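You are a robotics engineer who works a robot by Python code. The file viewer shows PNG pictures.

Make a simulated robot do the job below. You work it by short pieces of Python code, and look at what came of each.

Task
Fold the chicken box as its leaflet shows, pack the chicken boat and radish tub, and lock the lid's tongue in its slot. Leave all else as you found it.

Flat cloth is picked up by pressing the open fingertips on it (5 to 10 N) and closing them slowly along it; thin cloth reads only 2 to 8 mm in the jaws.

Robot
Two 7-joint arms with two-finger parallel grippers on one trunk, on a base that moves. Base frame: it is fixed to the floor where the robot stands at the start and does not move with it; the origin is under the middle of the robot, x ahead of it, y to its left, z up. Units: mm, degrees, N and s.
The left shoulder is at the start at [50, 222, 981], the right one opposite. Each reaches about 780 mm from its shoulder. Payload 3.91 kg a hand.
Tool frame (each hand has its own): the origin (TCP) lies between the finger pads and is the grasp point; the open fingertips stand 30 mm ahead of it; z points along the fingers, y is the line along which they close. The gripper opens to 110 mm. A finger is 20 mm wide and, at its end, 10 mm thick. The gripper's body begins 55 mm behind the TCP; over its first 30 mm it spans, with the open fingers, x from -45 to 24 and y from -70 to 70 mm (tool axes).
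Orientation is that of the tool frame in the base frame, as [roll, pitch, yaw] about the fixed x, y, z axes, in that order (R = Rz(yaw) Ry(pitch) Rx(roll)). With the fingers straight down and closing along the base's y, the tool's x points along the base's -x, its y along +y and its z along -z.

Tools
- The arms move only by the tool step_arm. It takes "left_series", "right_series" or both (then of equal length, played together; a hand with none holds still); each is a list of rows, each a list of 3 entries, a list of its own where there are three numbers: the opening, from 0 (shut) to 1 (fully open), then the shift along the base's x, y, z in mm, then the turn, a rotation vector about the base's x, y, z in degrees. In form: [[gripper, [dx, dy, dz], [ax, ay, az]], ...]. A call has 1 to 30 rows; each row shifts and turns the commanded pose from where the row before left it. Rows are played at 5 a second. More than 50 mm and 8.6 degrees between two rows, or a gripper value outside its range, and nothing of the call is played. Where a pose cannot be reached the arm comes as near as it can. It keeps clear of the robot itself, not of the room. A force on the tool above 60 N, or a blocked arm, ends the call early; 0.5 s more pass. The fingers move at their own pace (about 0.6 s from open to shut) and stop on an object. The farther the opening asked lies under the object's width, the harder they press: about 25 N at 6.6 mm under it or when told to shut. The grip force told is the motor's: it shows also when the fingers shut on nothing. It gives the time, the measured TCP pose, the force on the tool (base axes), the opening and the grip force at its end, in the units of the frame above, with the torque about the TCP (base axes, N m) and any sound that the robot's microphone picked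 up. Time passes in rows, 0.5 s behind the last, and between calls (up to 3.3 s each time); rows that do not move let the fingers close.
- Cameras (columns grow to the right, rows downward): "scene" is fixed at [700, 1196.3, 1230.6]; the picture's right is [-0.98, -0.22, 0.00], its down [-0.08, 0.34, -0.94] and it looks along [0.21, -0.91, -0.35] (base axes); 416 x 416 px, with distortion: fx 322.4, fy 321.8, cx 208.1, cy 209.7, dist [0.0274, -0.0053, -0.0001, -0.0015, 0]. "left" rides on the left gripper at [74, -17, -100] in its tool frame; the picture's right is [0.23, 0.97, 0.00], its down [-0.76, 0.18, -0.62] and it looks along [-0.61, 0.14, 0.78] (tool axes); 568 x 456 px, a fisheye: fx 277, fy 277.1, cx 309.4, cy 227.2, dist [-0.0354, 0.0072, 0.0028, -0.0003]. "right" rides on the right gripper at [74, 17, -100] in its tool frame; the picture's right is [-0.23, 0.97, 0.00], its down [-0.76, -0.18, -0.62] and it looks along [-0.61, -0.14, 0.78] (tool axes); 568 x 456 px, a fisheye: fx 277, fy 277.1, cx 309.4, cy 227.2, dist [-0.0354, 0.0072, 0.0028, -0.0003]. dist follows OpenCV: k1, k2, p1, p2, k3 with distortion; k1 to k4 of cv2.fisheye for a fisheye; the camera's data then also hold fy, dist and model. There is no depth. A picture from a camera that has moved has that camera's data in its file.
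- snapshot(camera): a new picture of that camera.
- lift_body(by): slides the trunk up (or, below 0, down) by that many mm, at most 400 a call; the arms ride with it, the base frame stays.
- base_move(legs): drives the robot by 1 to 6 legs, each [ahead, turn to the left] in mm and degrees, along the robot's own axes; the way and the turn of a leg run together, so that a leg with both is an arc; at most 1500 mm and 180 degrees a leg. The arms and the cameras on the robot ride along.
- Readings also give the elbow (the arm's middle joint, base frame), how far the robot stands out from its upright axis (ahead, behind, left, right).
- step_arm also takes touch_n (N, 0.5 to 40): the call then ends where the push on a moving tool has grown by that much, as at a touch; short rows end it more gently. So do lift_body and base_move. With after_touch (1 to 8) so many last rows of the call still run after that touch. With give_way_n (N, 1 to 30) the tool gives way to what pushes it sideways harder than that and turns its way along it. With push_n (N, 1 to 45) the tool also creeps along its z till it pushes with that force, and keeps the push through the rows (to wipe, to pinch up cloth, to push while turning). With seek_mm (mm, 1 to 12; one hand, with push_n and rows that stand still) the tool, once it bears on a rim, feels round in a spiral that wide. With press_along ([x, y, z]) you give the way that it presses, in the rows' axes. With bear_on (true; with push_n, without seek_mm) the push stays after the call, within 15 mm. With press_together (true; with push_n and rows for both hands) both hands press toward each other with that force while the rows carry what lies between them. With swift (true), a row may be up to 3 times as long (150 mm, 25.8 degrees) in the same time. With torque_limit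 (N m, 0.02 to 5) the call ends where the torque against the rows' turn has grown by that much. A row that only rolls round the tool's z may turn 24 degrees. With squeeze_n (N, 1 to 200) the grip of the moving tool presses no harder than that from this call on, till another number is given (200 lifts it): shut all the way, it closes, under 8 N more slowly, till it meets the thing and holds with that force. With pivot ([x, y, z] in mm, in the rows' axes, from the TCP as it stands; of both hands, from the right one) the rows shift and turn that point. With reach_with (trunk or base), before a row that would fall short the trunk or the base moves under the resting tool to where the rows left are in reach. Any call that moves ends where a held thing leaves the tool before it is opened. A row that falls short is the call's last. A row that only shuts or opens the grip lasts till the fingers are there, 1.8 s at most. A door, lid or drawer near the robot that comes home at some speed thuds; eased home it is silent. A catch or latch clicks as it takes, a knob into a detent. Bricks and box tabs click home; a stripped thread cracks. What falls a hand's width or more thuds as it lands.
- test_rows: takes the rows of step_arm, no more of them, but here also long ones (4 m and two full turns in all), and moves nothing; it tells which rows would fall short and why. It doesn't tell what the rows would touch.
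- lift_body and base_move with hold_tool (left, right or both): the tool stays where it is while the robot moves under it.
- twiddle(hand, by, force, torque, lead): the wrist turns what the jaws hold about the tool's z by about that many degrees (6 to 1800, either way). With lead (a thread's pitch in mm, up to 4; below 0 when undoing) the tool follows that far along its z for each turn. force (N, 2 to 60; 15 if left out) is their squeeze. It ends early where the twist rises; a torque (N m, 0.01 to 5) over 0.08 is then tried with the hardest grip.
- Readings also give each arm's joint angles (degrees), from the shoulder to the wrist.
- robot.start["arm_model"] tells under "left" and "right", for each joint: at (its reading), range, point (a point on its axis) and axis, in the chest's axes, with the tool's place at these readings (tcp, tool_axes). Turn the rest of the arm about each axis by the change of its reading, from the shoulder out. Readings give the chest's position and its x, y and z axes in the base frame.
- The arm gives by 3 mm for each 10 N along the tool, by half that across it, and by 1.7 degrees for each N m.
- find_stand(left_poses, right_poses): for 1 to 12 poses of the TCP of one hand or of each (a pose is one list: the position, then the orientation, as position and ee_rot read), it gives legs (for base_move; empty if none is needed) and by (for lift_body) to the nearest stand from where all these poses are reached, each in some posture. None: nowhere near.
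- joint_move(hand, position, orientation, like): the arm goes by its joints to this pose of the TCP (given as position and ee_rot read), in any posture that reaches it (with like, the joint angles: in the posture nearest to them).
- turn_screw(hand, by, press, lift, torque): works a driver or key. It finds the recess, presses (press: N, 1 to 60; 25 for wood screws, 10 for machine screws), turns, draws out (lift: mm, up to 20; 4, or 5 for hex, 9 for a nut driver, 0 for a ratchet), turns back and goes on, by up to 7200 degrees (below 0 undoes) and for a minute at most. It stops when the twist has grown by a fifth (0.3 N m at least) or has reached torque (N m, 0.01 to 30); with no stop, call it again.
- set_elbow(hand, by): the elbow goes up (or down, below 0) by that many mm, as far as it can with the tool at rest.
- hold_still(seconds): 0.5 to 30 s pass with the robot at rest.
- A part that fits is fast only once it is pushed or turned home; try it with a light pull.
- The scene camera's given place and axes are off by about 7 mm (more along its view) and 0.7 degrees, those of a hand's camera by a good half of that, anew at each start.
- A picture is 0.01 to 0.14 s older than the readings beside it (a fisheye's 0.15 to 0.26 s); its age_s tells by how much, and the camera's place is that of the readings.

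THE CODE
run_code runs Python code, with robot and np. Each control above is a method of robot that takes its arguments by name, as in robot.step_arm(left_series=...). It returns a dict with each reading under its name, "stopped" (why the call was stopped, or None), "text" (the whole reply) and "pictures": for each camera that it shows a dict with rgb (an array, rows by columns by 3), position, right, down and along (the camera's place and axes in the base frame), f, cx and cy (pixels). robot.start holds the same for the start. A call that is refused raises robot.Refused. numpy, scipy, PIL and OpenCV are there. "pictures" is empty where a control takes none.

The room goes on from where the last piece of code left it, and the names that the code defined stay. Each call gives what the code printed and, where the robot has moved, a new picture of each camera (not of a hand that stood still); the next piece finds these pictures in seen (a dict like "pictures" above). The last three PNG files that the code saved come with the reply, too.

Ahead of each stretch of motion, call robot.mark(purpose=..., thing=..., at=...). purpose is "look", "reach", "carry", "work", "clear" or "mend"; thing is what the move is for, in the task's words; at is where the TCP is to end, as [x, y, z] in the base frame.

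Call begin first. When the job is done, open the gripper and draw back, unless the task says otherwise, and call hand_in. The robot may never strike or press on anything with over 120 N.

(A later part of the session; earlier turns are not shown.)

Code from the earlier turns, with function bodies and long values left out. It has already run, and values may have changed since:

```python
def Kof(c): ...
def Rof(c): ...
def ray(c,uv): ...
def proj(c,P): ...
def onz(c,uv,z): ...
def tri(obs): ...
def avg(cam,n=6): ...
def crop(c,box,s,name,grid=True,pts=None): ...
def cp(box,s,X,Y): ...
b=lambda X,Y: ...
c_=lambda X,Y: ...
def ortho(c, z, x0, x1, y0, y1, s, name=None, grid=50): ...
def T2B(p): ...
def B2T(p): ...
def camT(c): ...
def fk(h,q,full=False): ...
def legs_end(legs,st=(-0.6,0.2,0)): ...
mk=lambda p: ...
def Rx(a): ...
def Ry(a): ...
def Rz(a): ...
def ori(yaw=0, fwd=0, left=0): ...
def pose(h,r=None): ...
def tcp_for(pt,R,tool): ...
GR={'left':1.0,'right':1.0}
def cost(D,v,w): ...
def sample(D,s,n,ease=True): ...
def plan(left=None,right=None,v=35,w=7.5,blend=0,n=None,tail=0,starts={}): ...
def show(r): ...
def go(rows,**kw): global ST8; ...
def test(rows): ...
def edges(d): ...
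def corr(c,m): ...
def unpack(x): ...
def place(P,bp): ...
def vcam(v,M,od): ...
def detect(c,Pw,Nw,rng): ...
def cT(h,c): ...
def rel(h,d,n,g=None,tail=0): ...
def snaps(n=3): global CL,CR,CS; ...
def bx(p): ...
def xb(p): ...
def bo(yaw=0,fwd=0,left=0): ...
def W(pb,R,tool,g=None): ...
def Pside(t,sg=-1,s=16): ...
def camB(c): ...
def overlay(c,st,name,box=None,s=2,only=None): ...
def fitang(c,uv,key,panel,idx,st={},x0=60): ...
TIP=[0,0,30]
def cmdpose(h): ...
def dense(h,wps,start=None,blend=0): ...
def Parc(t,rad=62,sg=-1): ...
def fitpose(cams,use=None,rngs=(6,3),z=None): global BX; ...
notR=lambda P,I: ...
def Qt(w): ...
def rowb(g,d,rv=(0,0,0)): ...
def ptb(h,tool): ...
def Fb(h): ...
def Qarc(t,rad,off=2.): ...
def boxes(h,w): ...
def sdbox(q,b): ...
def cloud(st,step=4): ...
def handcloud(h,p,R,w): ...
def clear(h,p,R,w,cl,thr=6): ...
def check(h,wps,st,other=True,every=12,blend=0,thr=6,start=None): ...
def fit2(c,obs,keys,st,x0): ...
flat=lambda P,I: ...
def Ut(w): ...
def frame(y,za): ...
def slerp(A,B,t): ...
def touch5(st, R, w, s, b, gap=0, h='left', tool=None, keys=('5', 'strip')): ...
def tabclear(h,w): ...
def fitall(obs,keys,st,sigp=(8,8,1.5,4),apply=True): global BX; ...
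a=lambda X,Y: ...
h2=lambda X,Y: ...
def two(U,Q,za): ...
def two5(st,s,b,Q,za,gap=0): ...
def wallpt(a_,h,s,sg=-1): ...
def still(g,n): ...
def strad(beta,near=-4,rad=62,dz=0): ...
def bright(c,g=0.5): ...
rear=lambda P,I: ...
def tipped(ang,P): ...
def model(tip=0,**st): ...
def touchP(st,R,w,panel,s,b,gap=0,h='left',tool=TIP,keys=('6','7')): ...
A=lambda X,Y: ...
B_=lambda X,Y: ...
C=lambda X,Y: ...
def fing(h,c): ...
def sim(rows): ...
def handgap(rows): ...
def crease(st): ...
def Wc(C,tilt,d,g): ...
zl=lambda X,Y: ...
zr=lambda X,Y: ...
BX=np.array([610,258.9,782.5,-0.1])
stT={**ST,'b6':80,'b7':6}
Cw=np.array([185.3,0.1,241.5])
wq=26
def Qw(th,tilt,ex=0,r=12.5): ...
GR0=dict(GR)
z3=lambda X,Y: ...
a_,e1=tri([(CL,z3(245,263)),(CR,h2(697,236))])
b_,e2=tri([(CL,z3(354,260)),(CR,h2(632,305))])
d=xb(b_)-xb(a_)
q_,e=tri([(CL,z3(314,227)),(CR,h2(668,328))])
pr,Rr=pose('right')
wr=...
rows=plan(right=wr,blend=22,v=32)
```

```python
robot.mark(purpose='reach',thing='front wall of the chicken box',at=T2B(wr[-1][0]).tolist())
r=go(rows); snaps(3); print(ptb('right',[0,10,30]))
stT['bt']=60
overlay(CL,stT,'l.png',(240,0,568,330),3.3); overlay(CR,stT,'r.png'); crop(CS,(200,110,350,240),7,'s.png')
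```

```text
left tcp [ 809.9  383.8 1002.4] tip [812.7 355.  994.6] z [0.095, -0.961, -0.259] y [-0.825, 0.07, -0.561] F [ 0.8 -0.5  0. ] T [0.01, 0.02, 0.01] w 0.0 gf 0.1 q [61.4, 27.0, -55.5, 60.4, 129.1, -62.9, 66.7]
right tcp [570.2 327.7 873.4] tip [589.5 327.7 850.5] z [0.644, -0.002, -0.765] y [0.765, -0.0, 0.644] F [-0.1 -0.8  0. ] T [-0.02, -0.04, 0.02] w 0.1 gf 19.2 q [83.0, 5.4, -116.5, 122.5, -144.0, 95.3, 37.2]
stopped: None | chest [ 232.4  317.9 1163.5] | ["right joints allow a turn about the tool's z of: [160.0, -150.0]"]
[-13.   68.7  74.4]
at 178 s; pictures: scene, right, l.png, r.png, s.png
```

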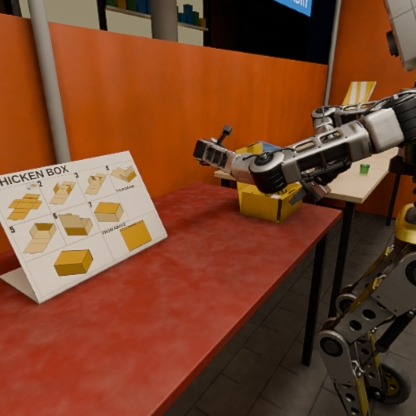

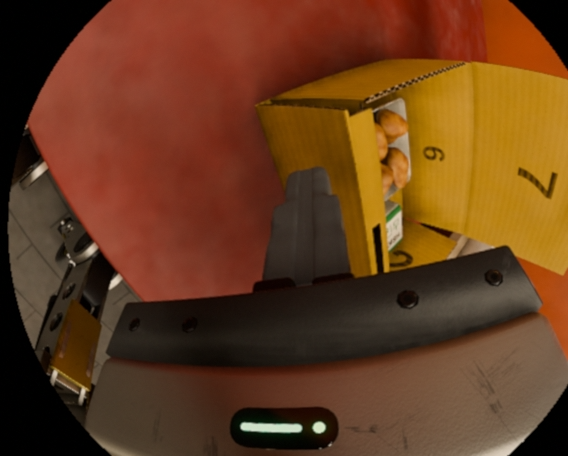

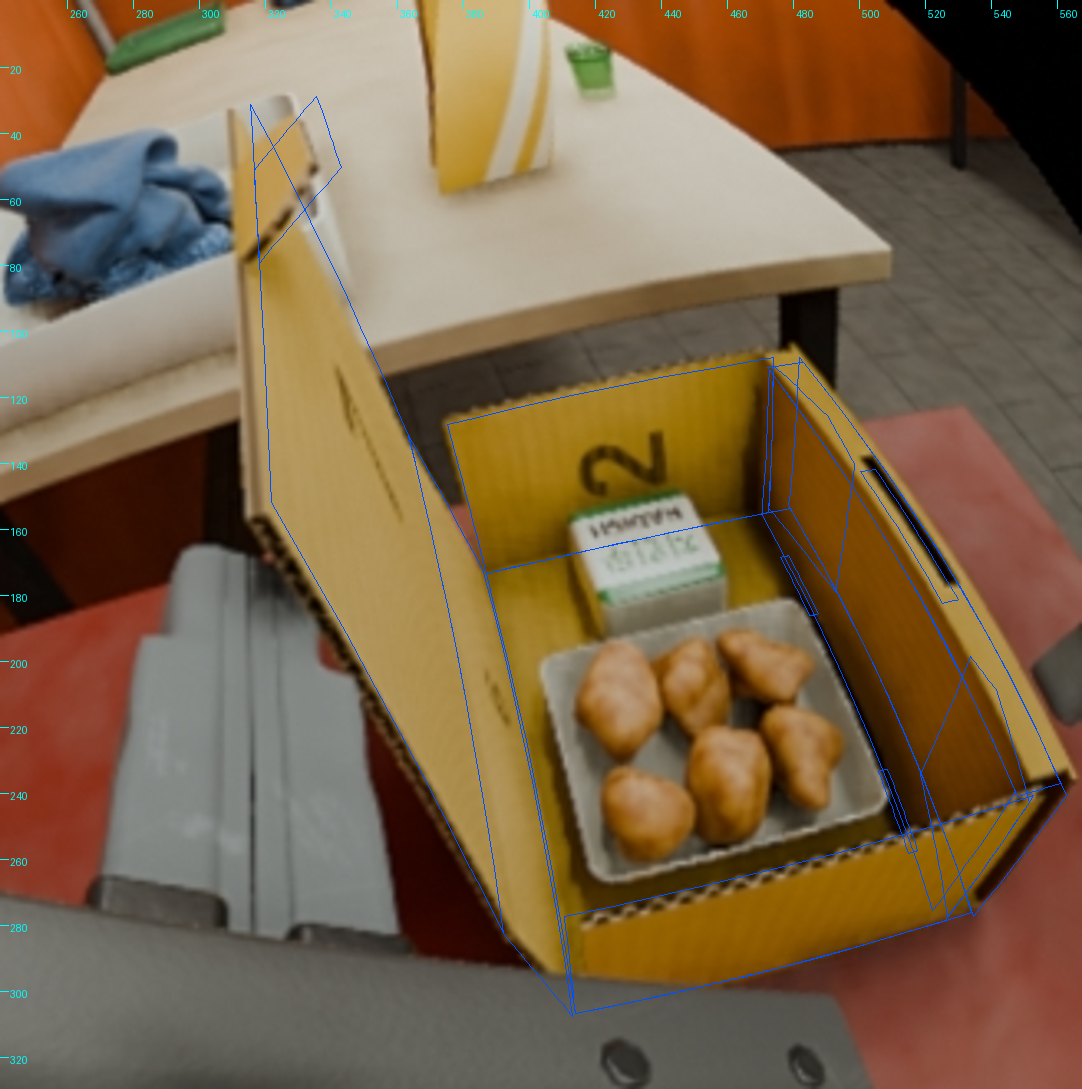

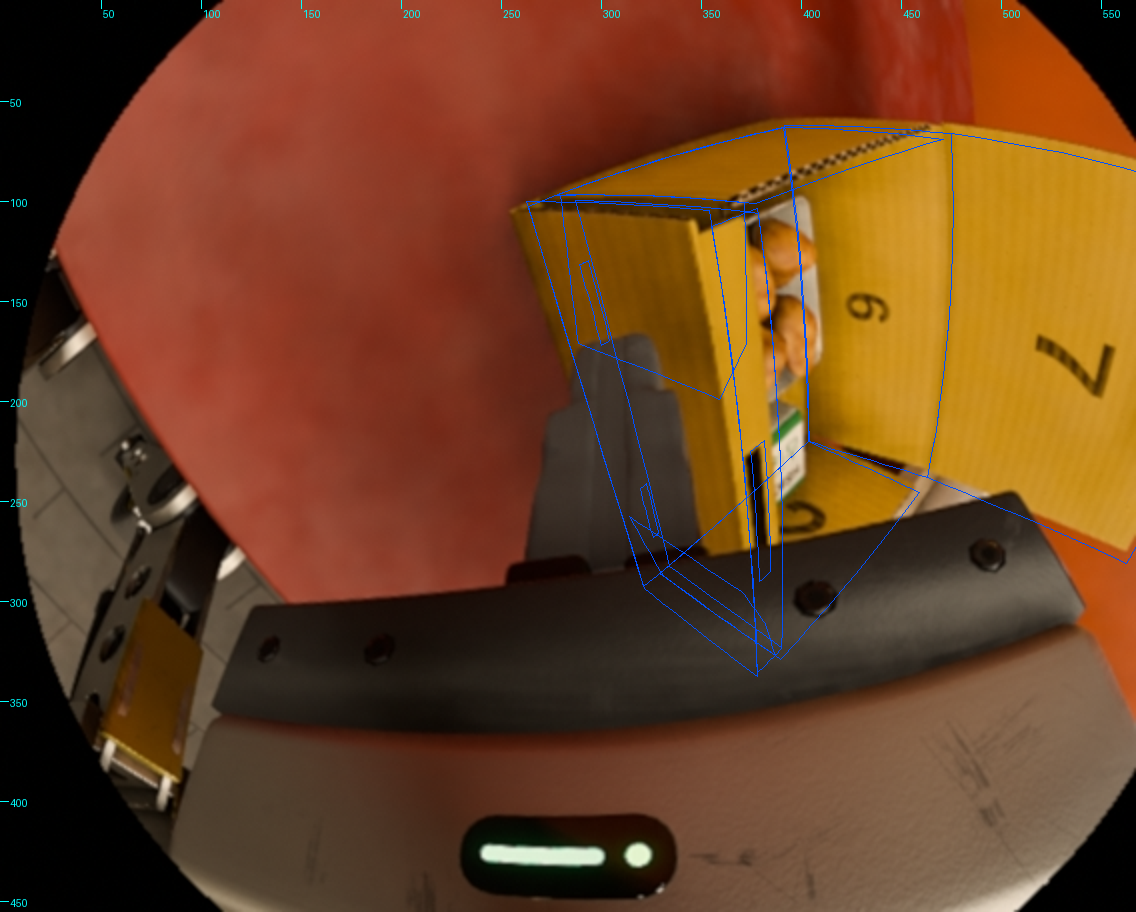

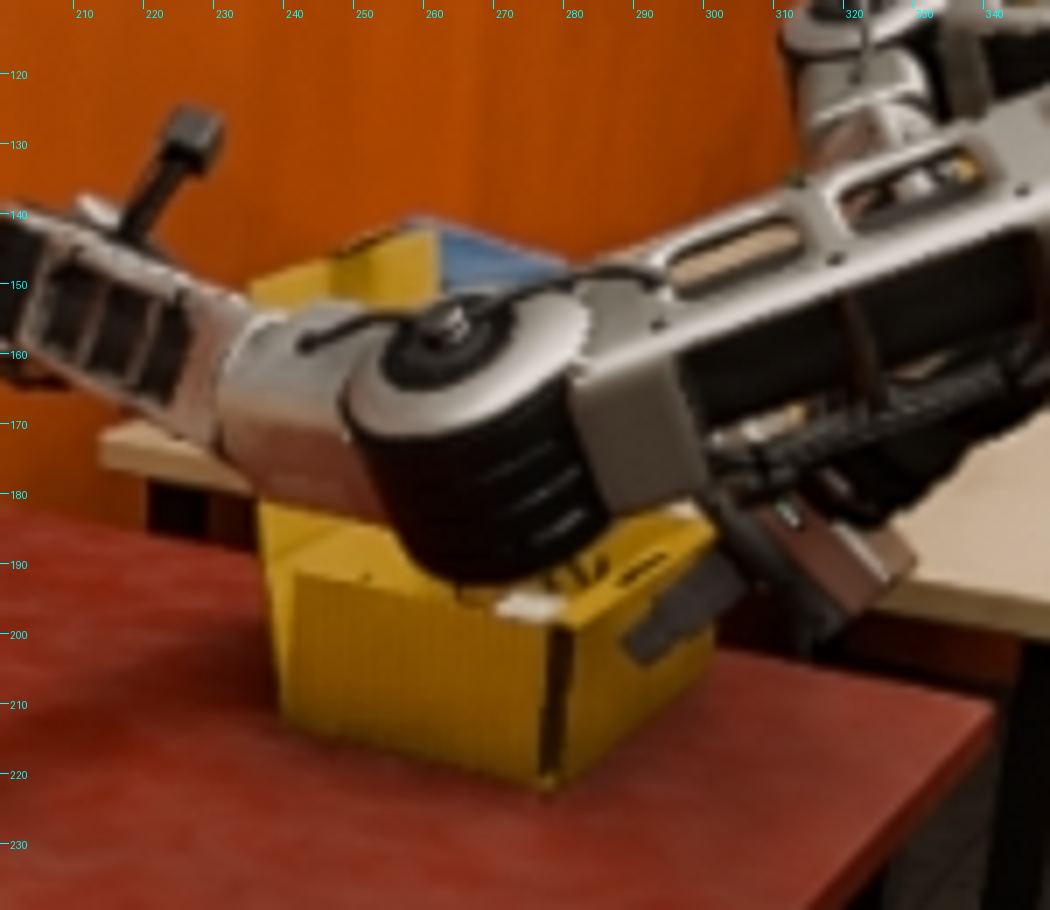

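```python
obsL=[(CL,'4',2,z3(1073,775)),(CL,'4',3,z3(794,346)),(CL,'sideL',2,z3(581,918)),(CL,'sideR',2,z3(444,418)),(CL,'tslot',(0,3),z3(868,457)),(CL,'tslot',(1,2),z3(952,584)),(CL,'7',2,z3(256,515)),(CL,'7',3,z3(232,111)),(CL,'tongue',(2,3),z3(317,168))]
obsR=[(CR,'4',2,h2(692,221)),(CR,'4',1,h2(514,210)),(CR,'sideL',2,h2(938,125)),(CR,'sideL',3,h2(730,202)),(CR,'tslot',(1,2),h2(752,452)),(CR,'6',0,h2(808,441)),(CR,'6',3,h2(930,475)),(CR,'6',2,h2(944,123))]
fitall(obsR,['b6'],stT,apply=False); fitall(obsL,['b6','b7','bt'],stT,apply=False); stT=fitall(obsL+obsR,['b6','b7','bt'],stT); BX[2]=782.5
print(ptb('right',[0,10,30]),ptb('left',TIP))
seq=[((86,9),bo(55,-3,-75),125,83),((90,20),bo(55,-8,-73),125,81),((90,35),bo(53,-8,-70),125,80),((90,50),bo(50,-5,-67),125,80),((90,64),bo(47,0,-65),125,80),((90,76),bo(45,4,-63),125,80)]
wl=[touchP({**stT,'b6':f[0],'b7':f[1]},R,0,'7',s,b) for f,R,s,b in seq]
for w,q in zip(wl,seq):
    st={**stT,'b6':q[0][0],'b7':q[0][1]}
    print(xb(w[0]+w[1][:,2]*30).round(1),(w[0]-w[1][:,2]*190).round(),clear('left',w[0],w[1],0,cloud(st),6),clear('right',*W([-3.5,68,75],bo(-90,40,0),[0,10,30])[:2],0,cloud(st),20))
rows=plan(left=wl,v=18,blend=10); test(rows); print(handgap(rows))
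```

```text
pose [607.  258.9 782.6   1.9] {'b6': 82.8} res [-1.1 -1.1 -1.5 -0.7  0.1  1.7  4.6  3.4 -0.4  0.9 -3.  -1.  -0.3  0.4
  0.3]
pose [608.1 254.8 784.4   1.3] {'b6': 72.5, 'b7': 15.3, 'bt': 57.2} res [ 0.2  0.4 -0.2  0.9 -0.1 -2.6  0.1  1.  -0.7 -1.   0.2 -0.4 -0.8  0.8
  0. ]
pose [606.8 257.8 782.6   1.1] {'b6': 79.7, 'b7': 3.6, 'bt': 60.1} res [ 1.4  3.7  1.7  2.8  1.6  0.7  1.8  2.7 -3.4 -4.2  0.8  3.  -0.1  1.
 -0.   1.3  0.3  0.5  0.   0.8  5.2  6.7  5.2  0.9  0.3 -0.5 -0.9  0.1
  1.9  3.2]
[-8.3 70.1 74.4] [207.8  93.1 212.1]
[173.3  83.  215.9] [ 786.  557. 1055.] {'7:tip+': 4.5, '7:fing+': 1.3} {'earL:tip+': 7.5, 'earL:tip-': 14.9, '4:tip+': 2.2, '4:fing+': 17.4, '4:tip-': 10.0, 'strip:tip+': 9.2, 'strip:fing+': 17.4, 'strip:tip-': 19.2}
[129.5  81.  211.9] [ 761.  550. 1058.] {'7:tip+': 1.3, '7:fing+': 1.1} {'earL:tip+': 7.5, 'earL:tip-': 14.9, '4:tip+': 2.2, '4:fing+': 17.4, '4:tip-': 10.0, 'strip:tip+': 9.2, 'strip:fing+': 17.4, 'strip:tip-': 19.2}
[ 96.9  80.  198.4] [ 729.  545. 1055.] {'7:tip+': 0.6, '7:fing+': 2.8} {'earL:tip+': 7.5, 'earL:tip-': 14.9, '4:tip+': 2.2, '4:fing+': 17.4, '4:tip-': 10.0, 'strip:tip+': 9.2, 'strip:fing+': 17.4, 'strip:tip-': 19.2}
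[ 71.6  80.  179.2] [ 692.  541. 1047.] {'7:tip+': 1.2, '7:fing+': 5.1} {'earL:tip+': 7.5, 'earL:tip-': 14.9, '4:tip+': 2.2, '4:fing+': 17.4, '4:tip-': 10.0, 'strip:tip+': 9.2, 'strip:fing+': 17.4, 'strip:tip-': 19.2}
[ 53.1  80.  156. ] [ 654.  538. 1032.] {'7:tip+': 1.5, '7:fing+': 5.8} {'earL:tip+': 7.5, 'earL:tip-': 14.9, '4:tip+': 2.2, '4:fing+': 17.4, '4:tip-': 10.0, 'strip:tip+': 9.2, 'strip:fing+': 17.4, 'strip:tip-': 19.2}
[ 41.9  80.  132.9] [ 628.  534. 1015.] {'7:tip+': 1.5} {'earL:tip+': 7.5, 'earL:tip-': 14.9, '4:tip+': 2.2, '4:fing+': 17.4, '4:tip-': 10.0, 'strip:tip+': 9.2, 'strip:fing+': 17.4, 'strip:tip-': 19.2}
{'left_series': 12} every row is in reach
[165, 155, 144, 133, 122, 109, 93, 75, 59, 47, 39, 38]
at 178 s; pictures: scene
```

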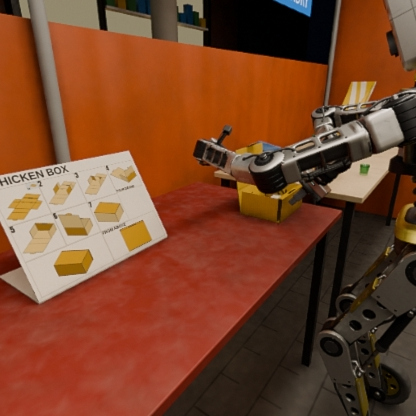

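```python
n=len(rows['left_series'])
rows['right_series']=[rowb(0,[2.5,1,0]),rowb(0,[2,1,0])]+still(0,n-2)
for h in rows: rows[h]=rows[h]+still(0,2)
robot.mark(purpose='work',thing='lid of the chicken box',at=T2B(wl[-1][0]).tolist())
r=go(rows); snaps(3); print(ptb('right',[0,10,30]),ptb('left',TIP))
stC={**stT,'b6':90,'b7':76,'bt':57}
overlay(CL,stC,'l.png',only=('4','7','tongue','tslot','sideL','6')); overlay(CR,stC,'r.png',only=('4','7','tongue','tslot','sideL','6')); crop(CS,(200,110,350,240),7,'s.png')
```

```text
left tcp [643.8 365.2 929.6] tip [646.6 338.5 916.1] z [0.094, -0.888, -0.451] y [-0.704, 0.261, -0.661] F [ 1.2 -0.2  0.8] T [-0.04, 0.01, 0.06] w 0.0 gf 0.0 q [48.6, 48.0, -66.9, 107.3, 108.5, -39.4, 78.0]
right tcp [574.2 330.6 876.1] tip [593.5 330.6 853.2] z [0.644, -0.001, -0.765] y [0.765, 0.001, 0.644] F [-1.6  0.9 -0.1] T [-0.01, -0.01, 0.05] w 0.1 gf 19.2 q [83.1, 5.4, -116.3, 121.5, -143.8, 94.5, 36.5]
stopped: None | chest [ 232.8  318.1 1164.7] | ['left_mean force: [0.79, -0.32, 0.99]', 'right_mean force: [-1.03, 0.86, 0.11]', "left joints allow a turn about the tool's z of: [250.0, -130.0]", "right joints allow a turn about the tool's z of: [160.0, -150.0]"]
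[-4.2 72.9 77.1] [ 41.4  80.  133.6]
at 182 s; pictures: scene, right, left, l.png, r.png, s.png
```

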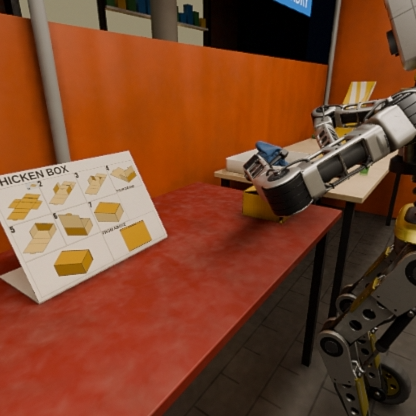

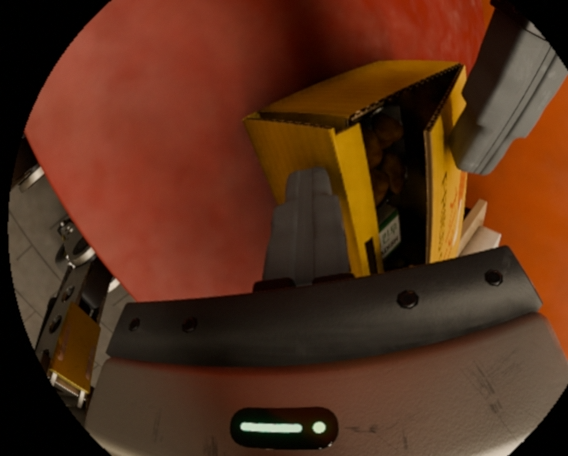

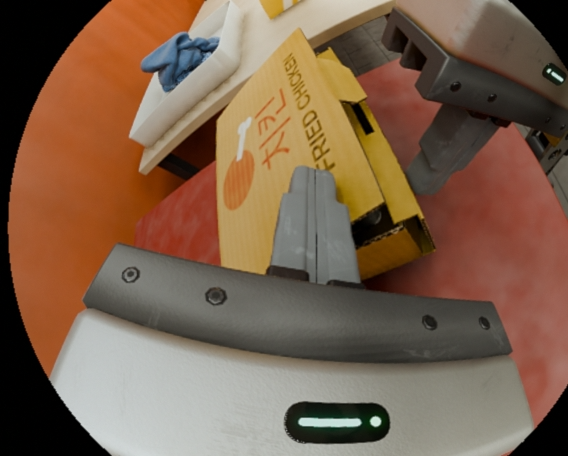

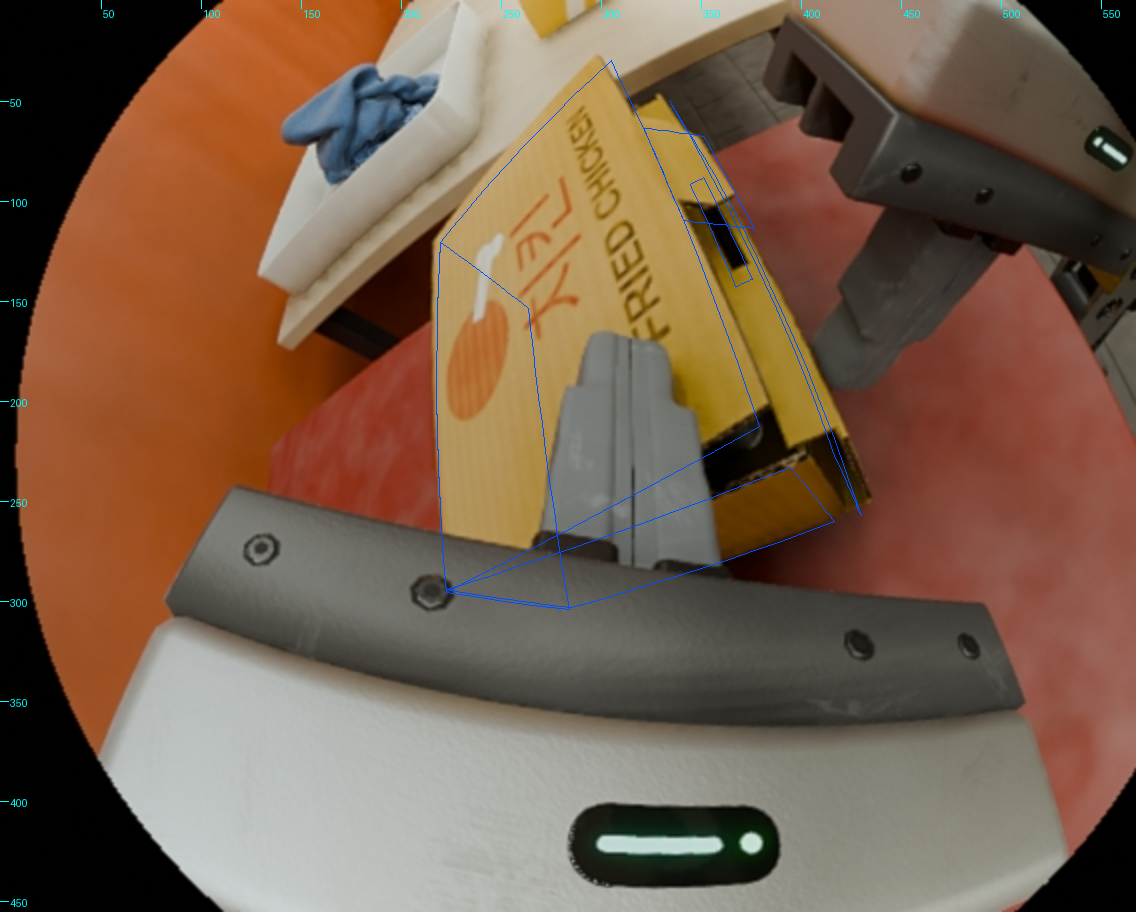

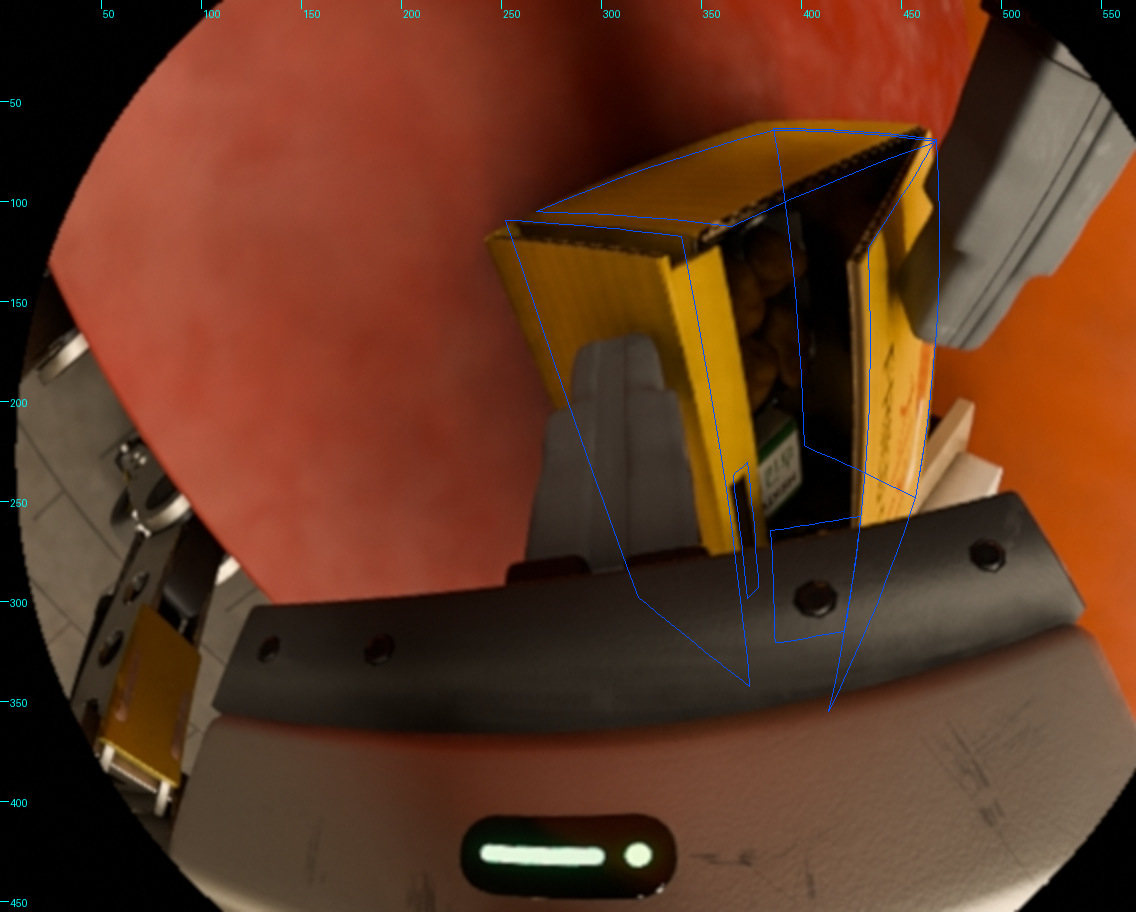

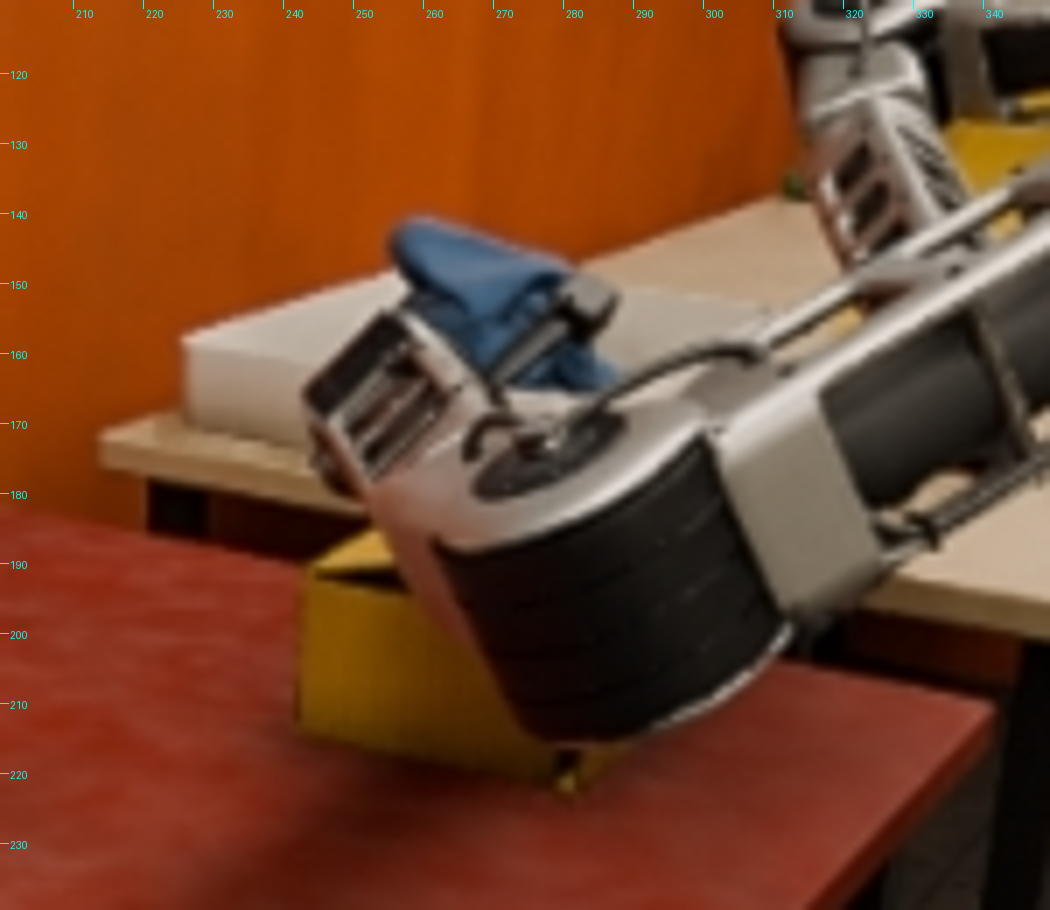

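```python
crop(bright(CL,.8),(280,15,450,270),4.4,'l.png'); crop(bright(CR,.7),(230,50,490,290),4.3,'r.png')
```

```text
at 182 s; pictures: l.png, r.png
```

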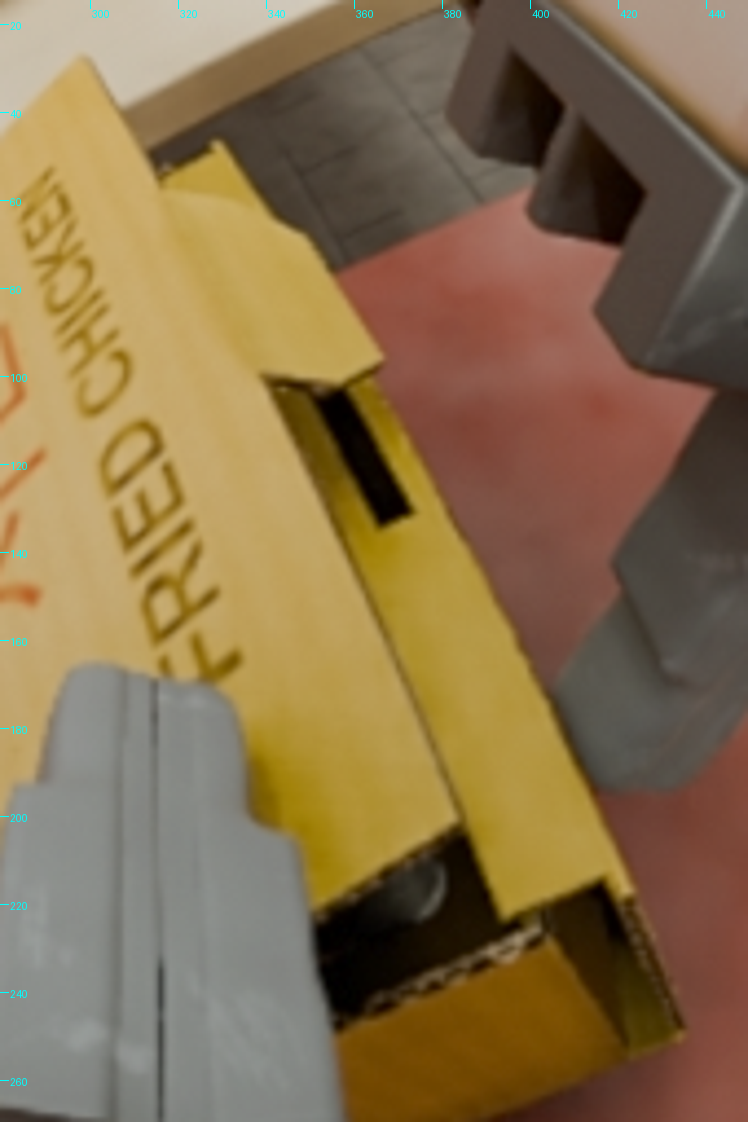

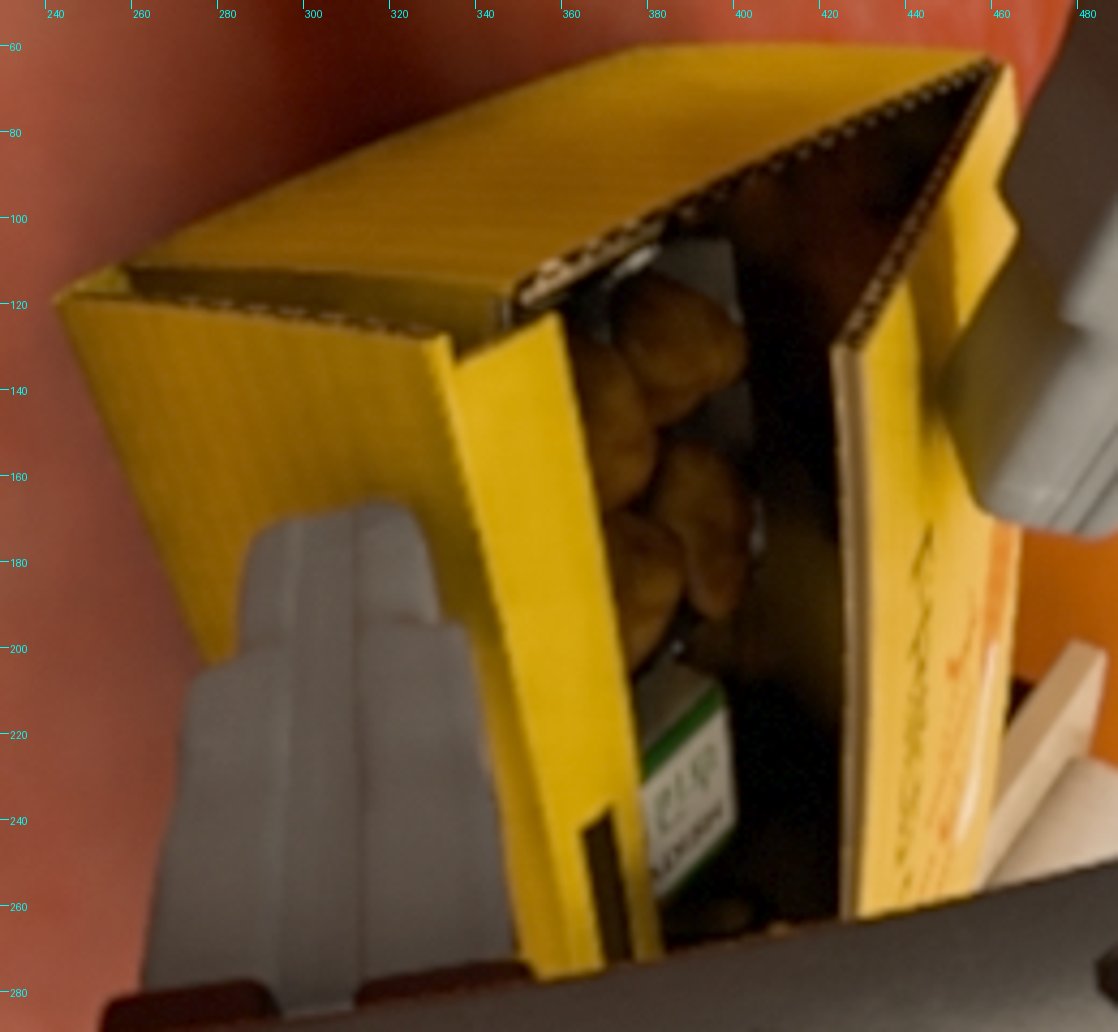

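```python
zl=lambda X,Y:cp((280,15),4.4,X,Y); zr=lambda X,Y:cp((230,50),4.3,X,Y)
P={}
for k,l,r_ in (('w4top',(632,895),(437,337)),('stripRL',(505,921),(557,312)),('slotFL',(413,513),(582,829)),('slotRL',(380,527),(611,807)),('lidFL',(460,820),(861,347)),('w4bot',(686,1040),(54,299)),('sideLtop',(541,930),(507,294))):
    P[k],e=tri([(CL,zl(*l)),(CR,zr(*r_))]); print(k,P[k],e)
zs=np.mean([P[k][2] for k in('w4top','stripRL','slotFL','slotRL')]); print(zs)
E=onz(CL,[zl(632,895),zl(220,141)],zs); print(E,np.linalg.norm(E[0]-E[1]),np.degrees(np.arctan2(E[1,0]-E[0,0],E[0,1]-E[1,1])))
E2=onz(CL,[zl(460,820),zl(86,56)],P['lidFL'][2]); print(E2,np.linalg.norm(E2[0]-E2[1]),np.degrees(np.arctan2(E2[1,0]-E2[0,0],E2[0,1]-E2[1,1])))
obsL=[(CL,'4',2,zl(630,897)),(CL,'4',3,zl(218,143)),(CL,'4',1,zl(683,1038)),(CL,'tslot',1,zl(413,513)),(CL,'tslot',2,zl(380,527)),(CL,'sideL',3,zl(541,930)),(CL,'7',2,zl(460,822)),(CL,'7',3,zl(86,58)),(CL,'7',0,h2(434,241)),(CL,'tongue',(2,3),zl(383,357)),(CL,'tongue',(2,3),zl(308,238))]
stC=fitall(obsL,['b6','b7','bt'],stC)
print({k:xb(v).round(1).tolist() for k,v in P.items()}); print(xb(CL['position']),model(**stC)['tongue'].round(1),model(**stC)['tslot'].round(1))
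print(ptb('right',[0,10,30]),ptb('right',[10,10,30]),ptb('left',TIP))
```

```text
w4top [597.7 361.7 868.6] [1.2, 1.2]
stripRL [616.3 358.3 868.5] [1.1, 1.1]
slotFL [608.1 283.7 868.6] [1.6, 1.6]
slotRL [614.3 283.6 868.9] [1.5, 1.5]
lidFL [612.2 362.2 910.1] [1.5, 1.5]
w4bot [598.2 360.6 775.2] [0.4, 0.4]
sideLtop [612.  361.  865.5] [1.6, 1.6]
868.6388982871882
[[597.6 360.4 868.6]
 [610.6 136.2 868.6]] 224.64563890992451 3.3031547383498503
[[612.1 360.5 910.1]
 [625.2 137.1 910.1]] 223.76828055588112 3.3668269397422153
pose [605.6 254.5 786.6   3.3] {'b6': 89.7, 'b7': 76.2, 'bt': 61.8} res [ 0.  -0.   0.5  0.3 -0.8  0.6  2.   0.6  1.4  1.4 -2.7 -2.2 -0.  -0.6
  0.5 -0.  -0.7  1.7  0.2 -0.2]
{'w4top': [-1.7, 107.4, 82.0], 'stripRL': [16.7, 103.0, 81.9], 'slotFL': [4.1, 29.0, 82.0], 'slotRL': [10.4, 28.5, 82.2], 'lidFL': [12.8, 107.1, 123.4], 'w4bot': [-1.3, 106.3, -11.4], 'sideLtop': [12.5, 106.0, 78.9]}
[ -1.3 167.  243.8] [[ 12.1 -31.  127.3]
 [ 12.1  31.  127.3]
 [ -5.4  31.  108.1]
 [ -5.4 -31.  108.1]] [[  2.2 -32.7  87.1]
 [  2.2  32.7  87.1]
 [  9.   32.7  87.2]
 [  9.  -32.7  87.2]]
[-0.1 76.2 73. ] [ 0.5 86.2 73. ] [ 45.7  81.5 129.5]
at 182 s; pictures: none, as the robot has not moved
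```

```python
BX[2]=782.5
K=[0,10,30]; RK=bo(-90,40,0)
wr=[W([-14,66,84],RK,K,0),W([-15,4,108],RK,K,0),W([0,0,108],RK,K,0),W([8,0,105],RK,K,0)]
rows=plan(right=wr[:3],v=22,blend=8)
pe=sim(rows)['right'][-1]
rows['right_series']+=[rowb(0,[4,0,-2]),rowb(0,[3,0,-1])]+still(0,2)
n=len(rows['right_series'])
rows['left_series']=still(0,1)+[rowb(0,[-.3,0,-1.6])]*4+still(0,n-5)
test(rows); print(handgap(rows)); check('right',wr[:3],{**stC,'b7':79},blend=8,thr=4)
robot.mark(purpose='work',thing="lid's tongue",at=T2B(wr[-1][0]).tolist())
r=go(rows); snaps(3); print(ptb('right',K),ptb('left',TIP))
crop(bright(CL,.8),(280,15,450,270),4.4,'l.png'); crop(bright(CR,.7),(220,30,440,290),4.2,'r.png')
```

```text
{'right_series': 10, 'left_series': 10} every row is in reach
[46, 53, 52, 57, 65, 64, 63, 62, 62, 62]
0 / 101 [-7.7 76.6 70.7] {'4:tip+': -0.7}
96 / 101 [-11.7   1.1 101.6] {'tongue:tip+': 3.5}
100 / 101 [ -7.7  -0.  101.6] {'tongue:tip+': 0.6, 'tongue:tip-': 2.3}
left tcp [644.1 365.5 922. ] tip [646.9 338.9 908.5] z [0.094, -0.888, -0.451] y [-0.704, 0.261, -0.661] F [ 1.  -0.2  1.2] T [-0.02, -0.01, -0.01] w 0.0 gf 0.1 q [47.8, 47.8, -66.9, 106.7, 108.6, -39.1, 76.9]
right tcp [587.  250.9 902.8] tip [606.1 252.1 879.7] z [0.638, 0.039, -0.769] y [0.768, 0.042, 0.639] F [-1.   0.7 -1.7] T [-0.03, 0.02, 0.0] w 0.1 gf 19.6 q [91.0, 24.0, -120.3, 135.5, -147.8, 87.3, 30.9]
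stopped: None | chest [ 232.8  318.1 1164.7] | ['left_mean force: [1.41, 0.22, 1.24]', 'right_mean force: [-1.04, 0.34, -0.19]', "left joints allow a turn about the tool's z of: [250.0, -130.0]", "right joints allow a turn about the tool's z of: [170.0, -240.0]"]
[  8.   -2.5 103.6] [ 46.1  81.8 126. ]
at 184 s; pictures: scene, right, left, l.png, r.png
```

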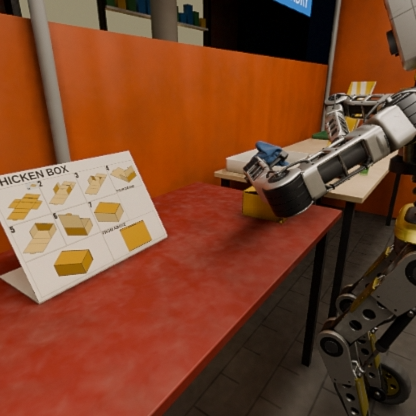

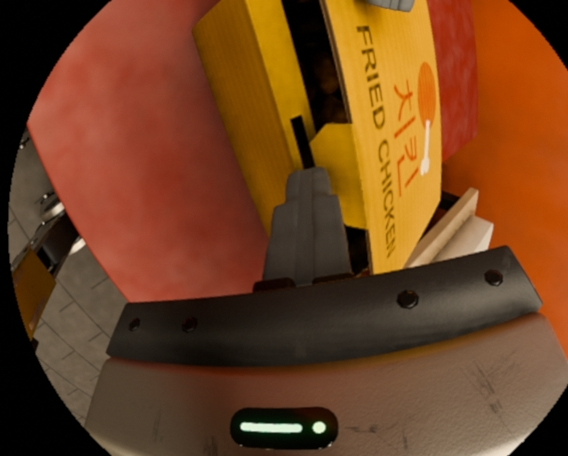

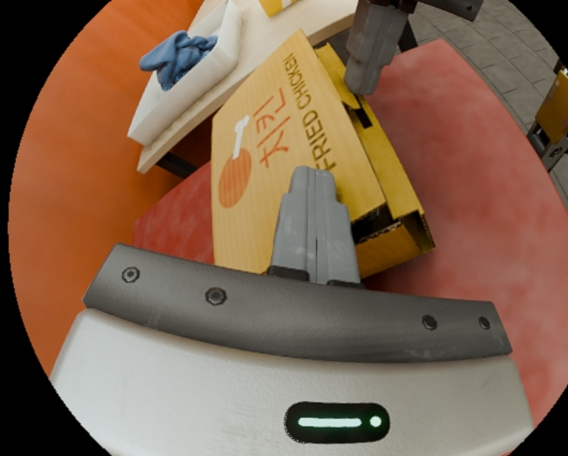

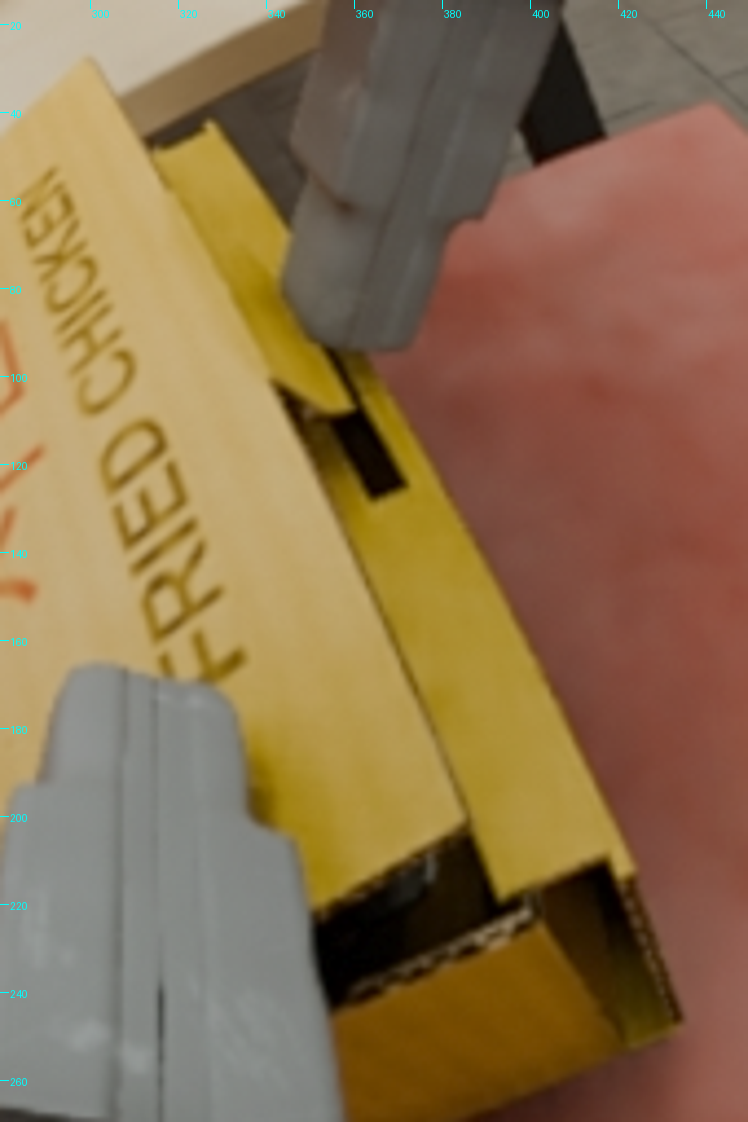

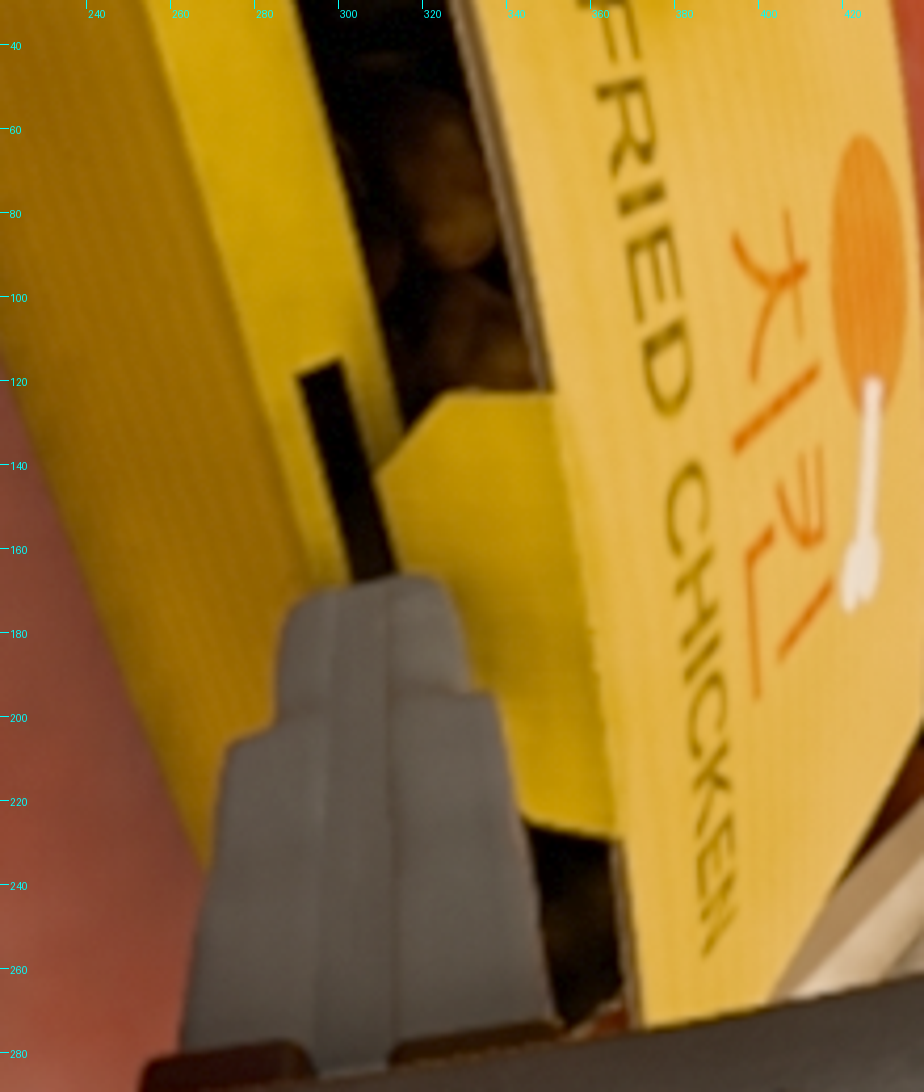

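```python
zr=lambda X,Y:cp((220,30),4.2,X,Y)
for k,l,r_ in (('slotFL',(408,486),(297,375)),('slotRL',(372,500),(339,357)),('tipL',(358,409),(375,478)),('rootL',(272,379),(552,392))):
    p_,e=tri([(CL,zl(*l)),(CR,zr(*r_))]); print(k,xb(p_),e)
rows={'left_series':[rowb(0,[-.3,0,-2.2])]*4+still(0,2),'right_series':[rowb(0,[0.1,0,-1.5])]*4+still(0,2)}
robot.mark(purpose='work',thing="lid's tongue into its slot",at=T2B(pose('left')[0]+[0,0,-9]).tolist())
r=go(rows); snaps(3); print(ptb('right',K),ptb('left',TIP))
crop(bright(CL,.8),(280,15,450,270),4.4,'l.png'); crop(bright(CR,.7),(220,30,440,290),4.2,'r.png')
```

```text
slotFL [ 0.8 32.4 91. ] [1.6, 1.6]
slotRL [ 7.  32.4 91.6] [1.8, 1.8]
tipL [ 2.  19.4 99.4] [1.4, 1.4]
rootL [ 10.2  29.8 122.8] [1.5, 1.5]
left tcp [644.7 365.1 913.7] tip [647.6 338.5 900.2] z [0.093, -0.888, -0.449] y [-0.703, 0.261, -0.661] F [1.3 1.9 5.5] T [-0.08, -0.05, 0.01] w 0.0 gf 0.0 q [46.5, 47.4, -66.8, 105.7, 108.9, -38.7, 75.0]
right tcp [586.1 251.3 897.2] tip [605.3 252.5 874.2] z [0.639, 0.04, -0.768] y [0.767, 0.042, 0.64] F [0.7 0.1 0.7] T [0.02, 0.03, 0.04] w 0.1 gf 19.4 q [90.2, 23.5, -120.8, 134.8, -148.7, 87.3, 31.2]
stopped: None | chest [ 232.7  318.3 1164.8] | ['left_mean force: [1.51, 1.26, 4.63]', 'right_mean force: [-0.29, 0.3, 0.07]', "left joints allow a turn about the tool's z of: [250.0, -130.0]", "right joints allow a turn about the tool's z of: [170.0, -240.0]"]
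[ 7.2 -2.  98.1] [ 46.7  81.4 117.7]
at 185 s; pictures: scene, right, left, l.png, r.png
```

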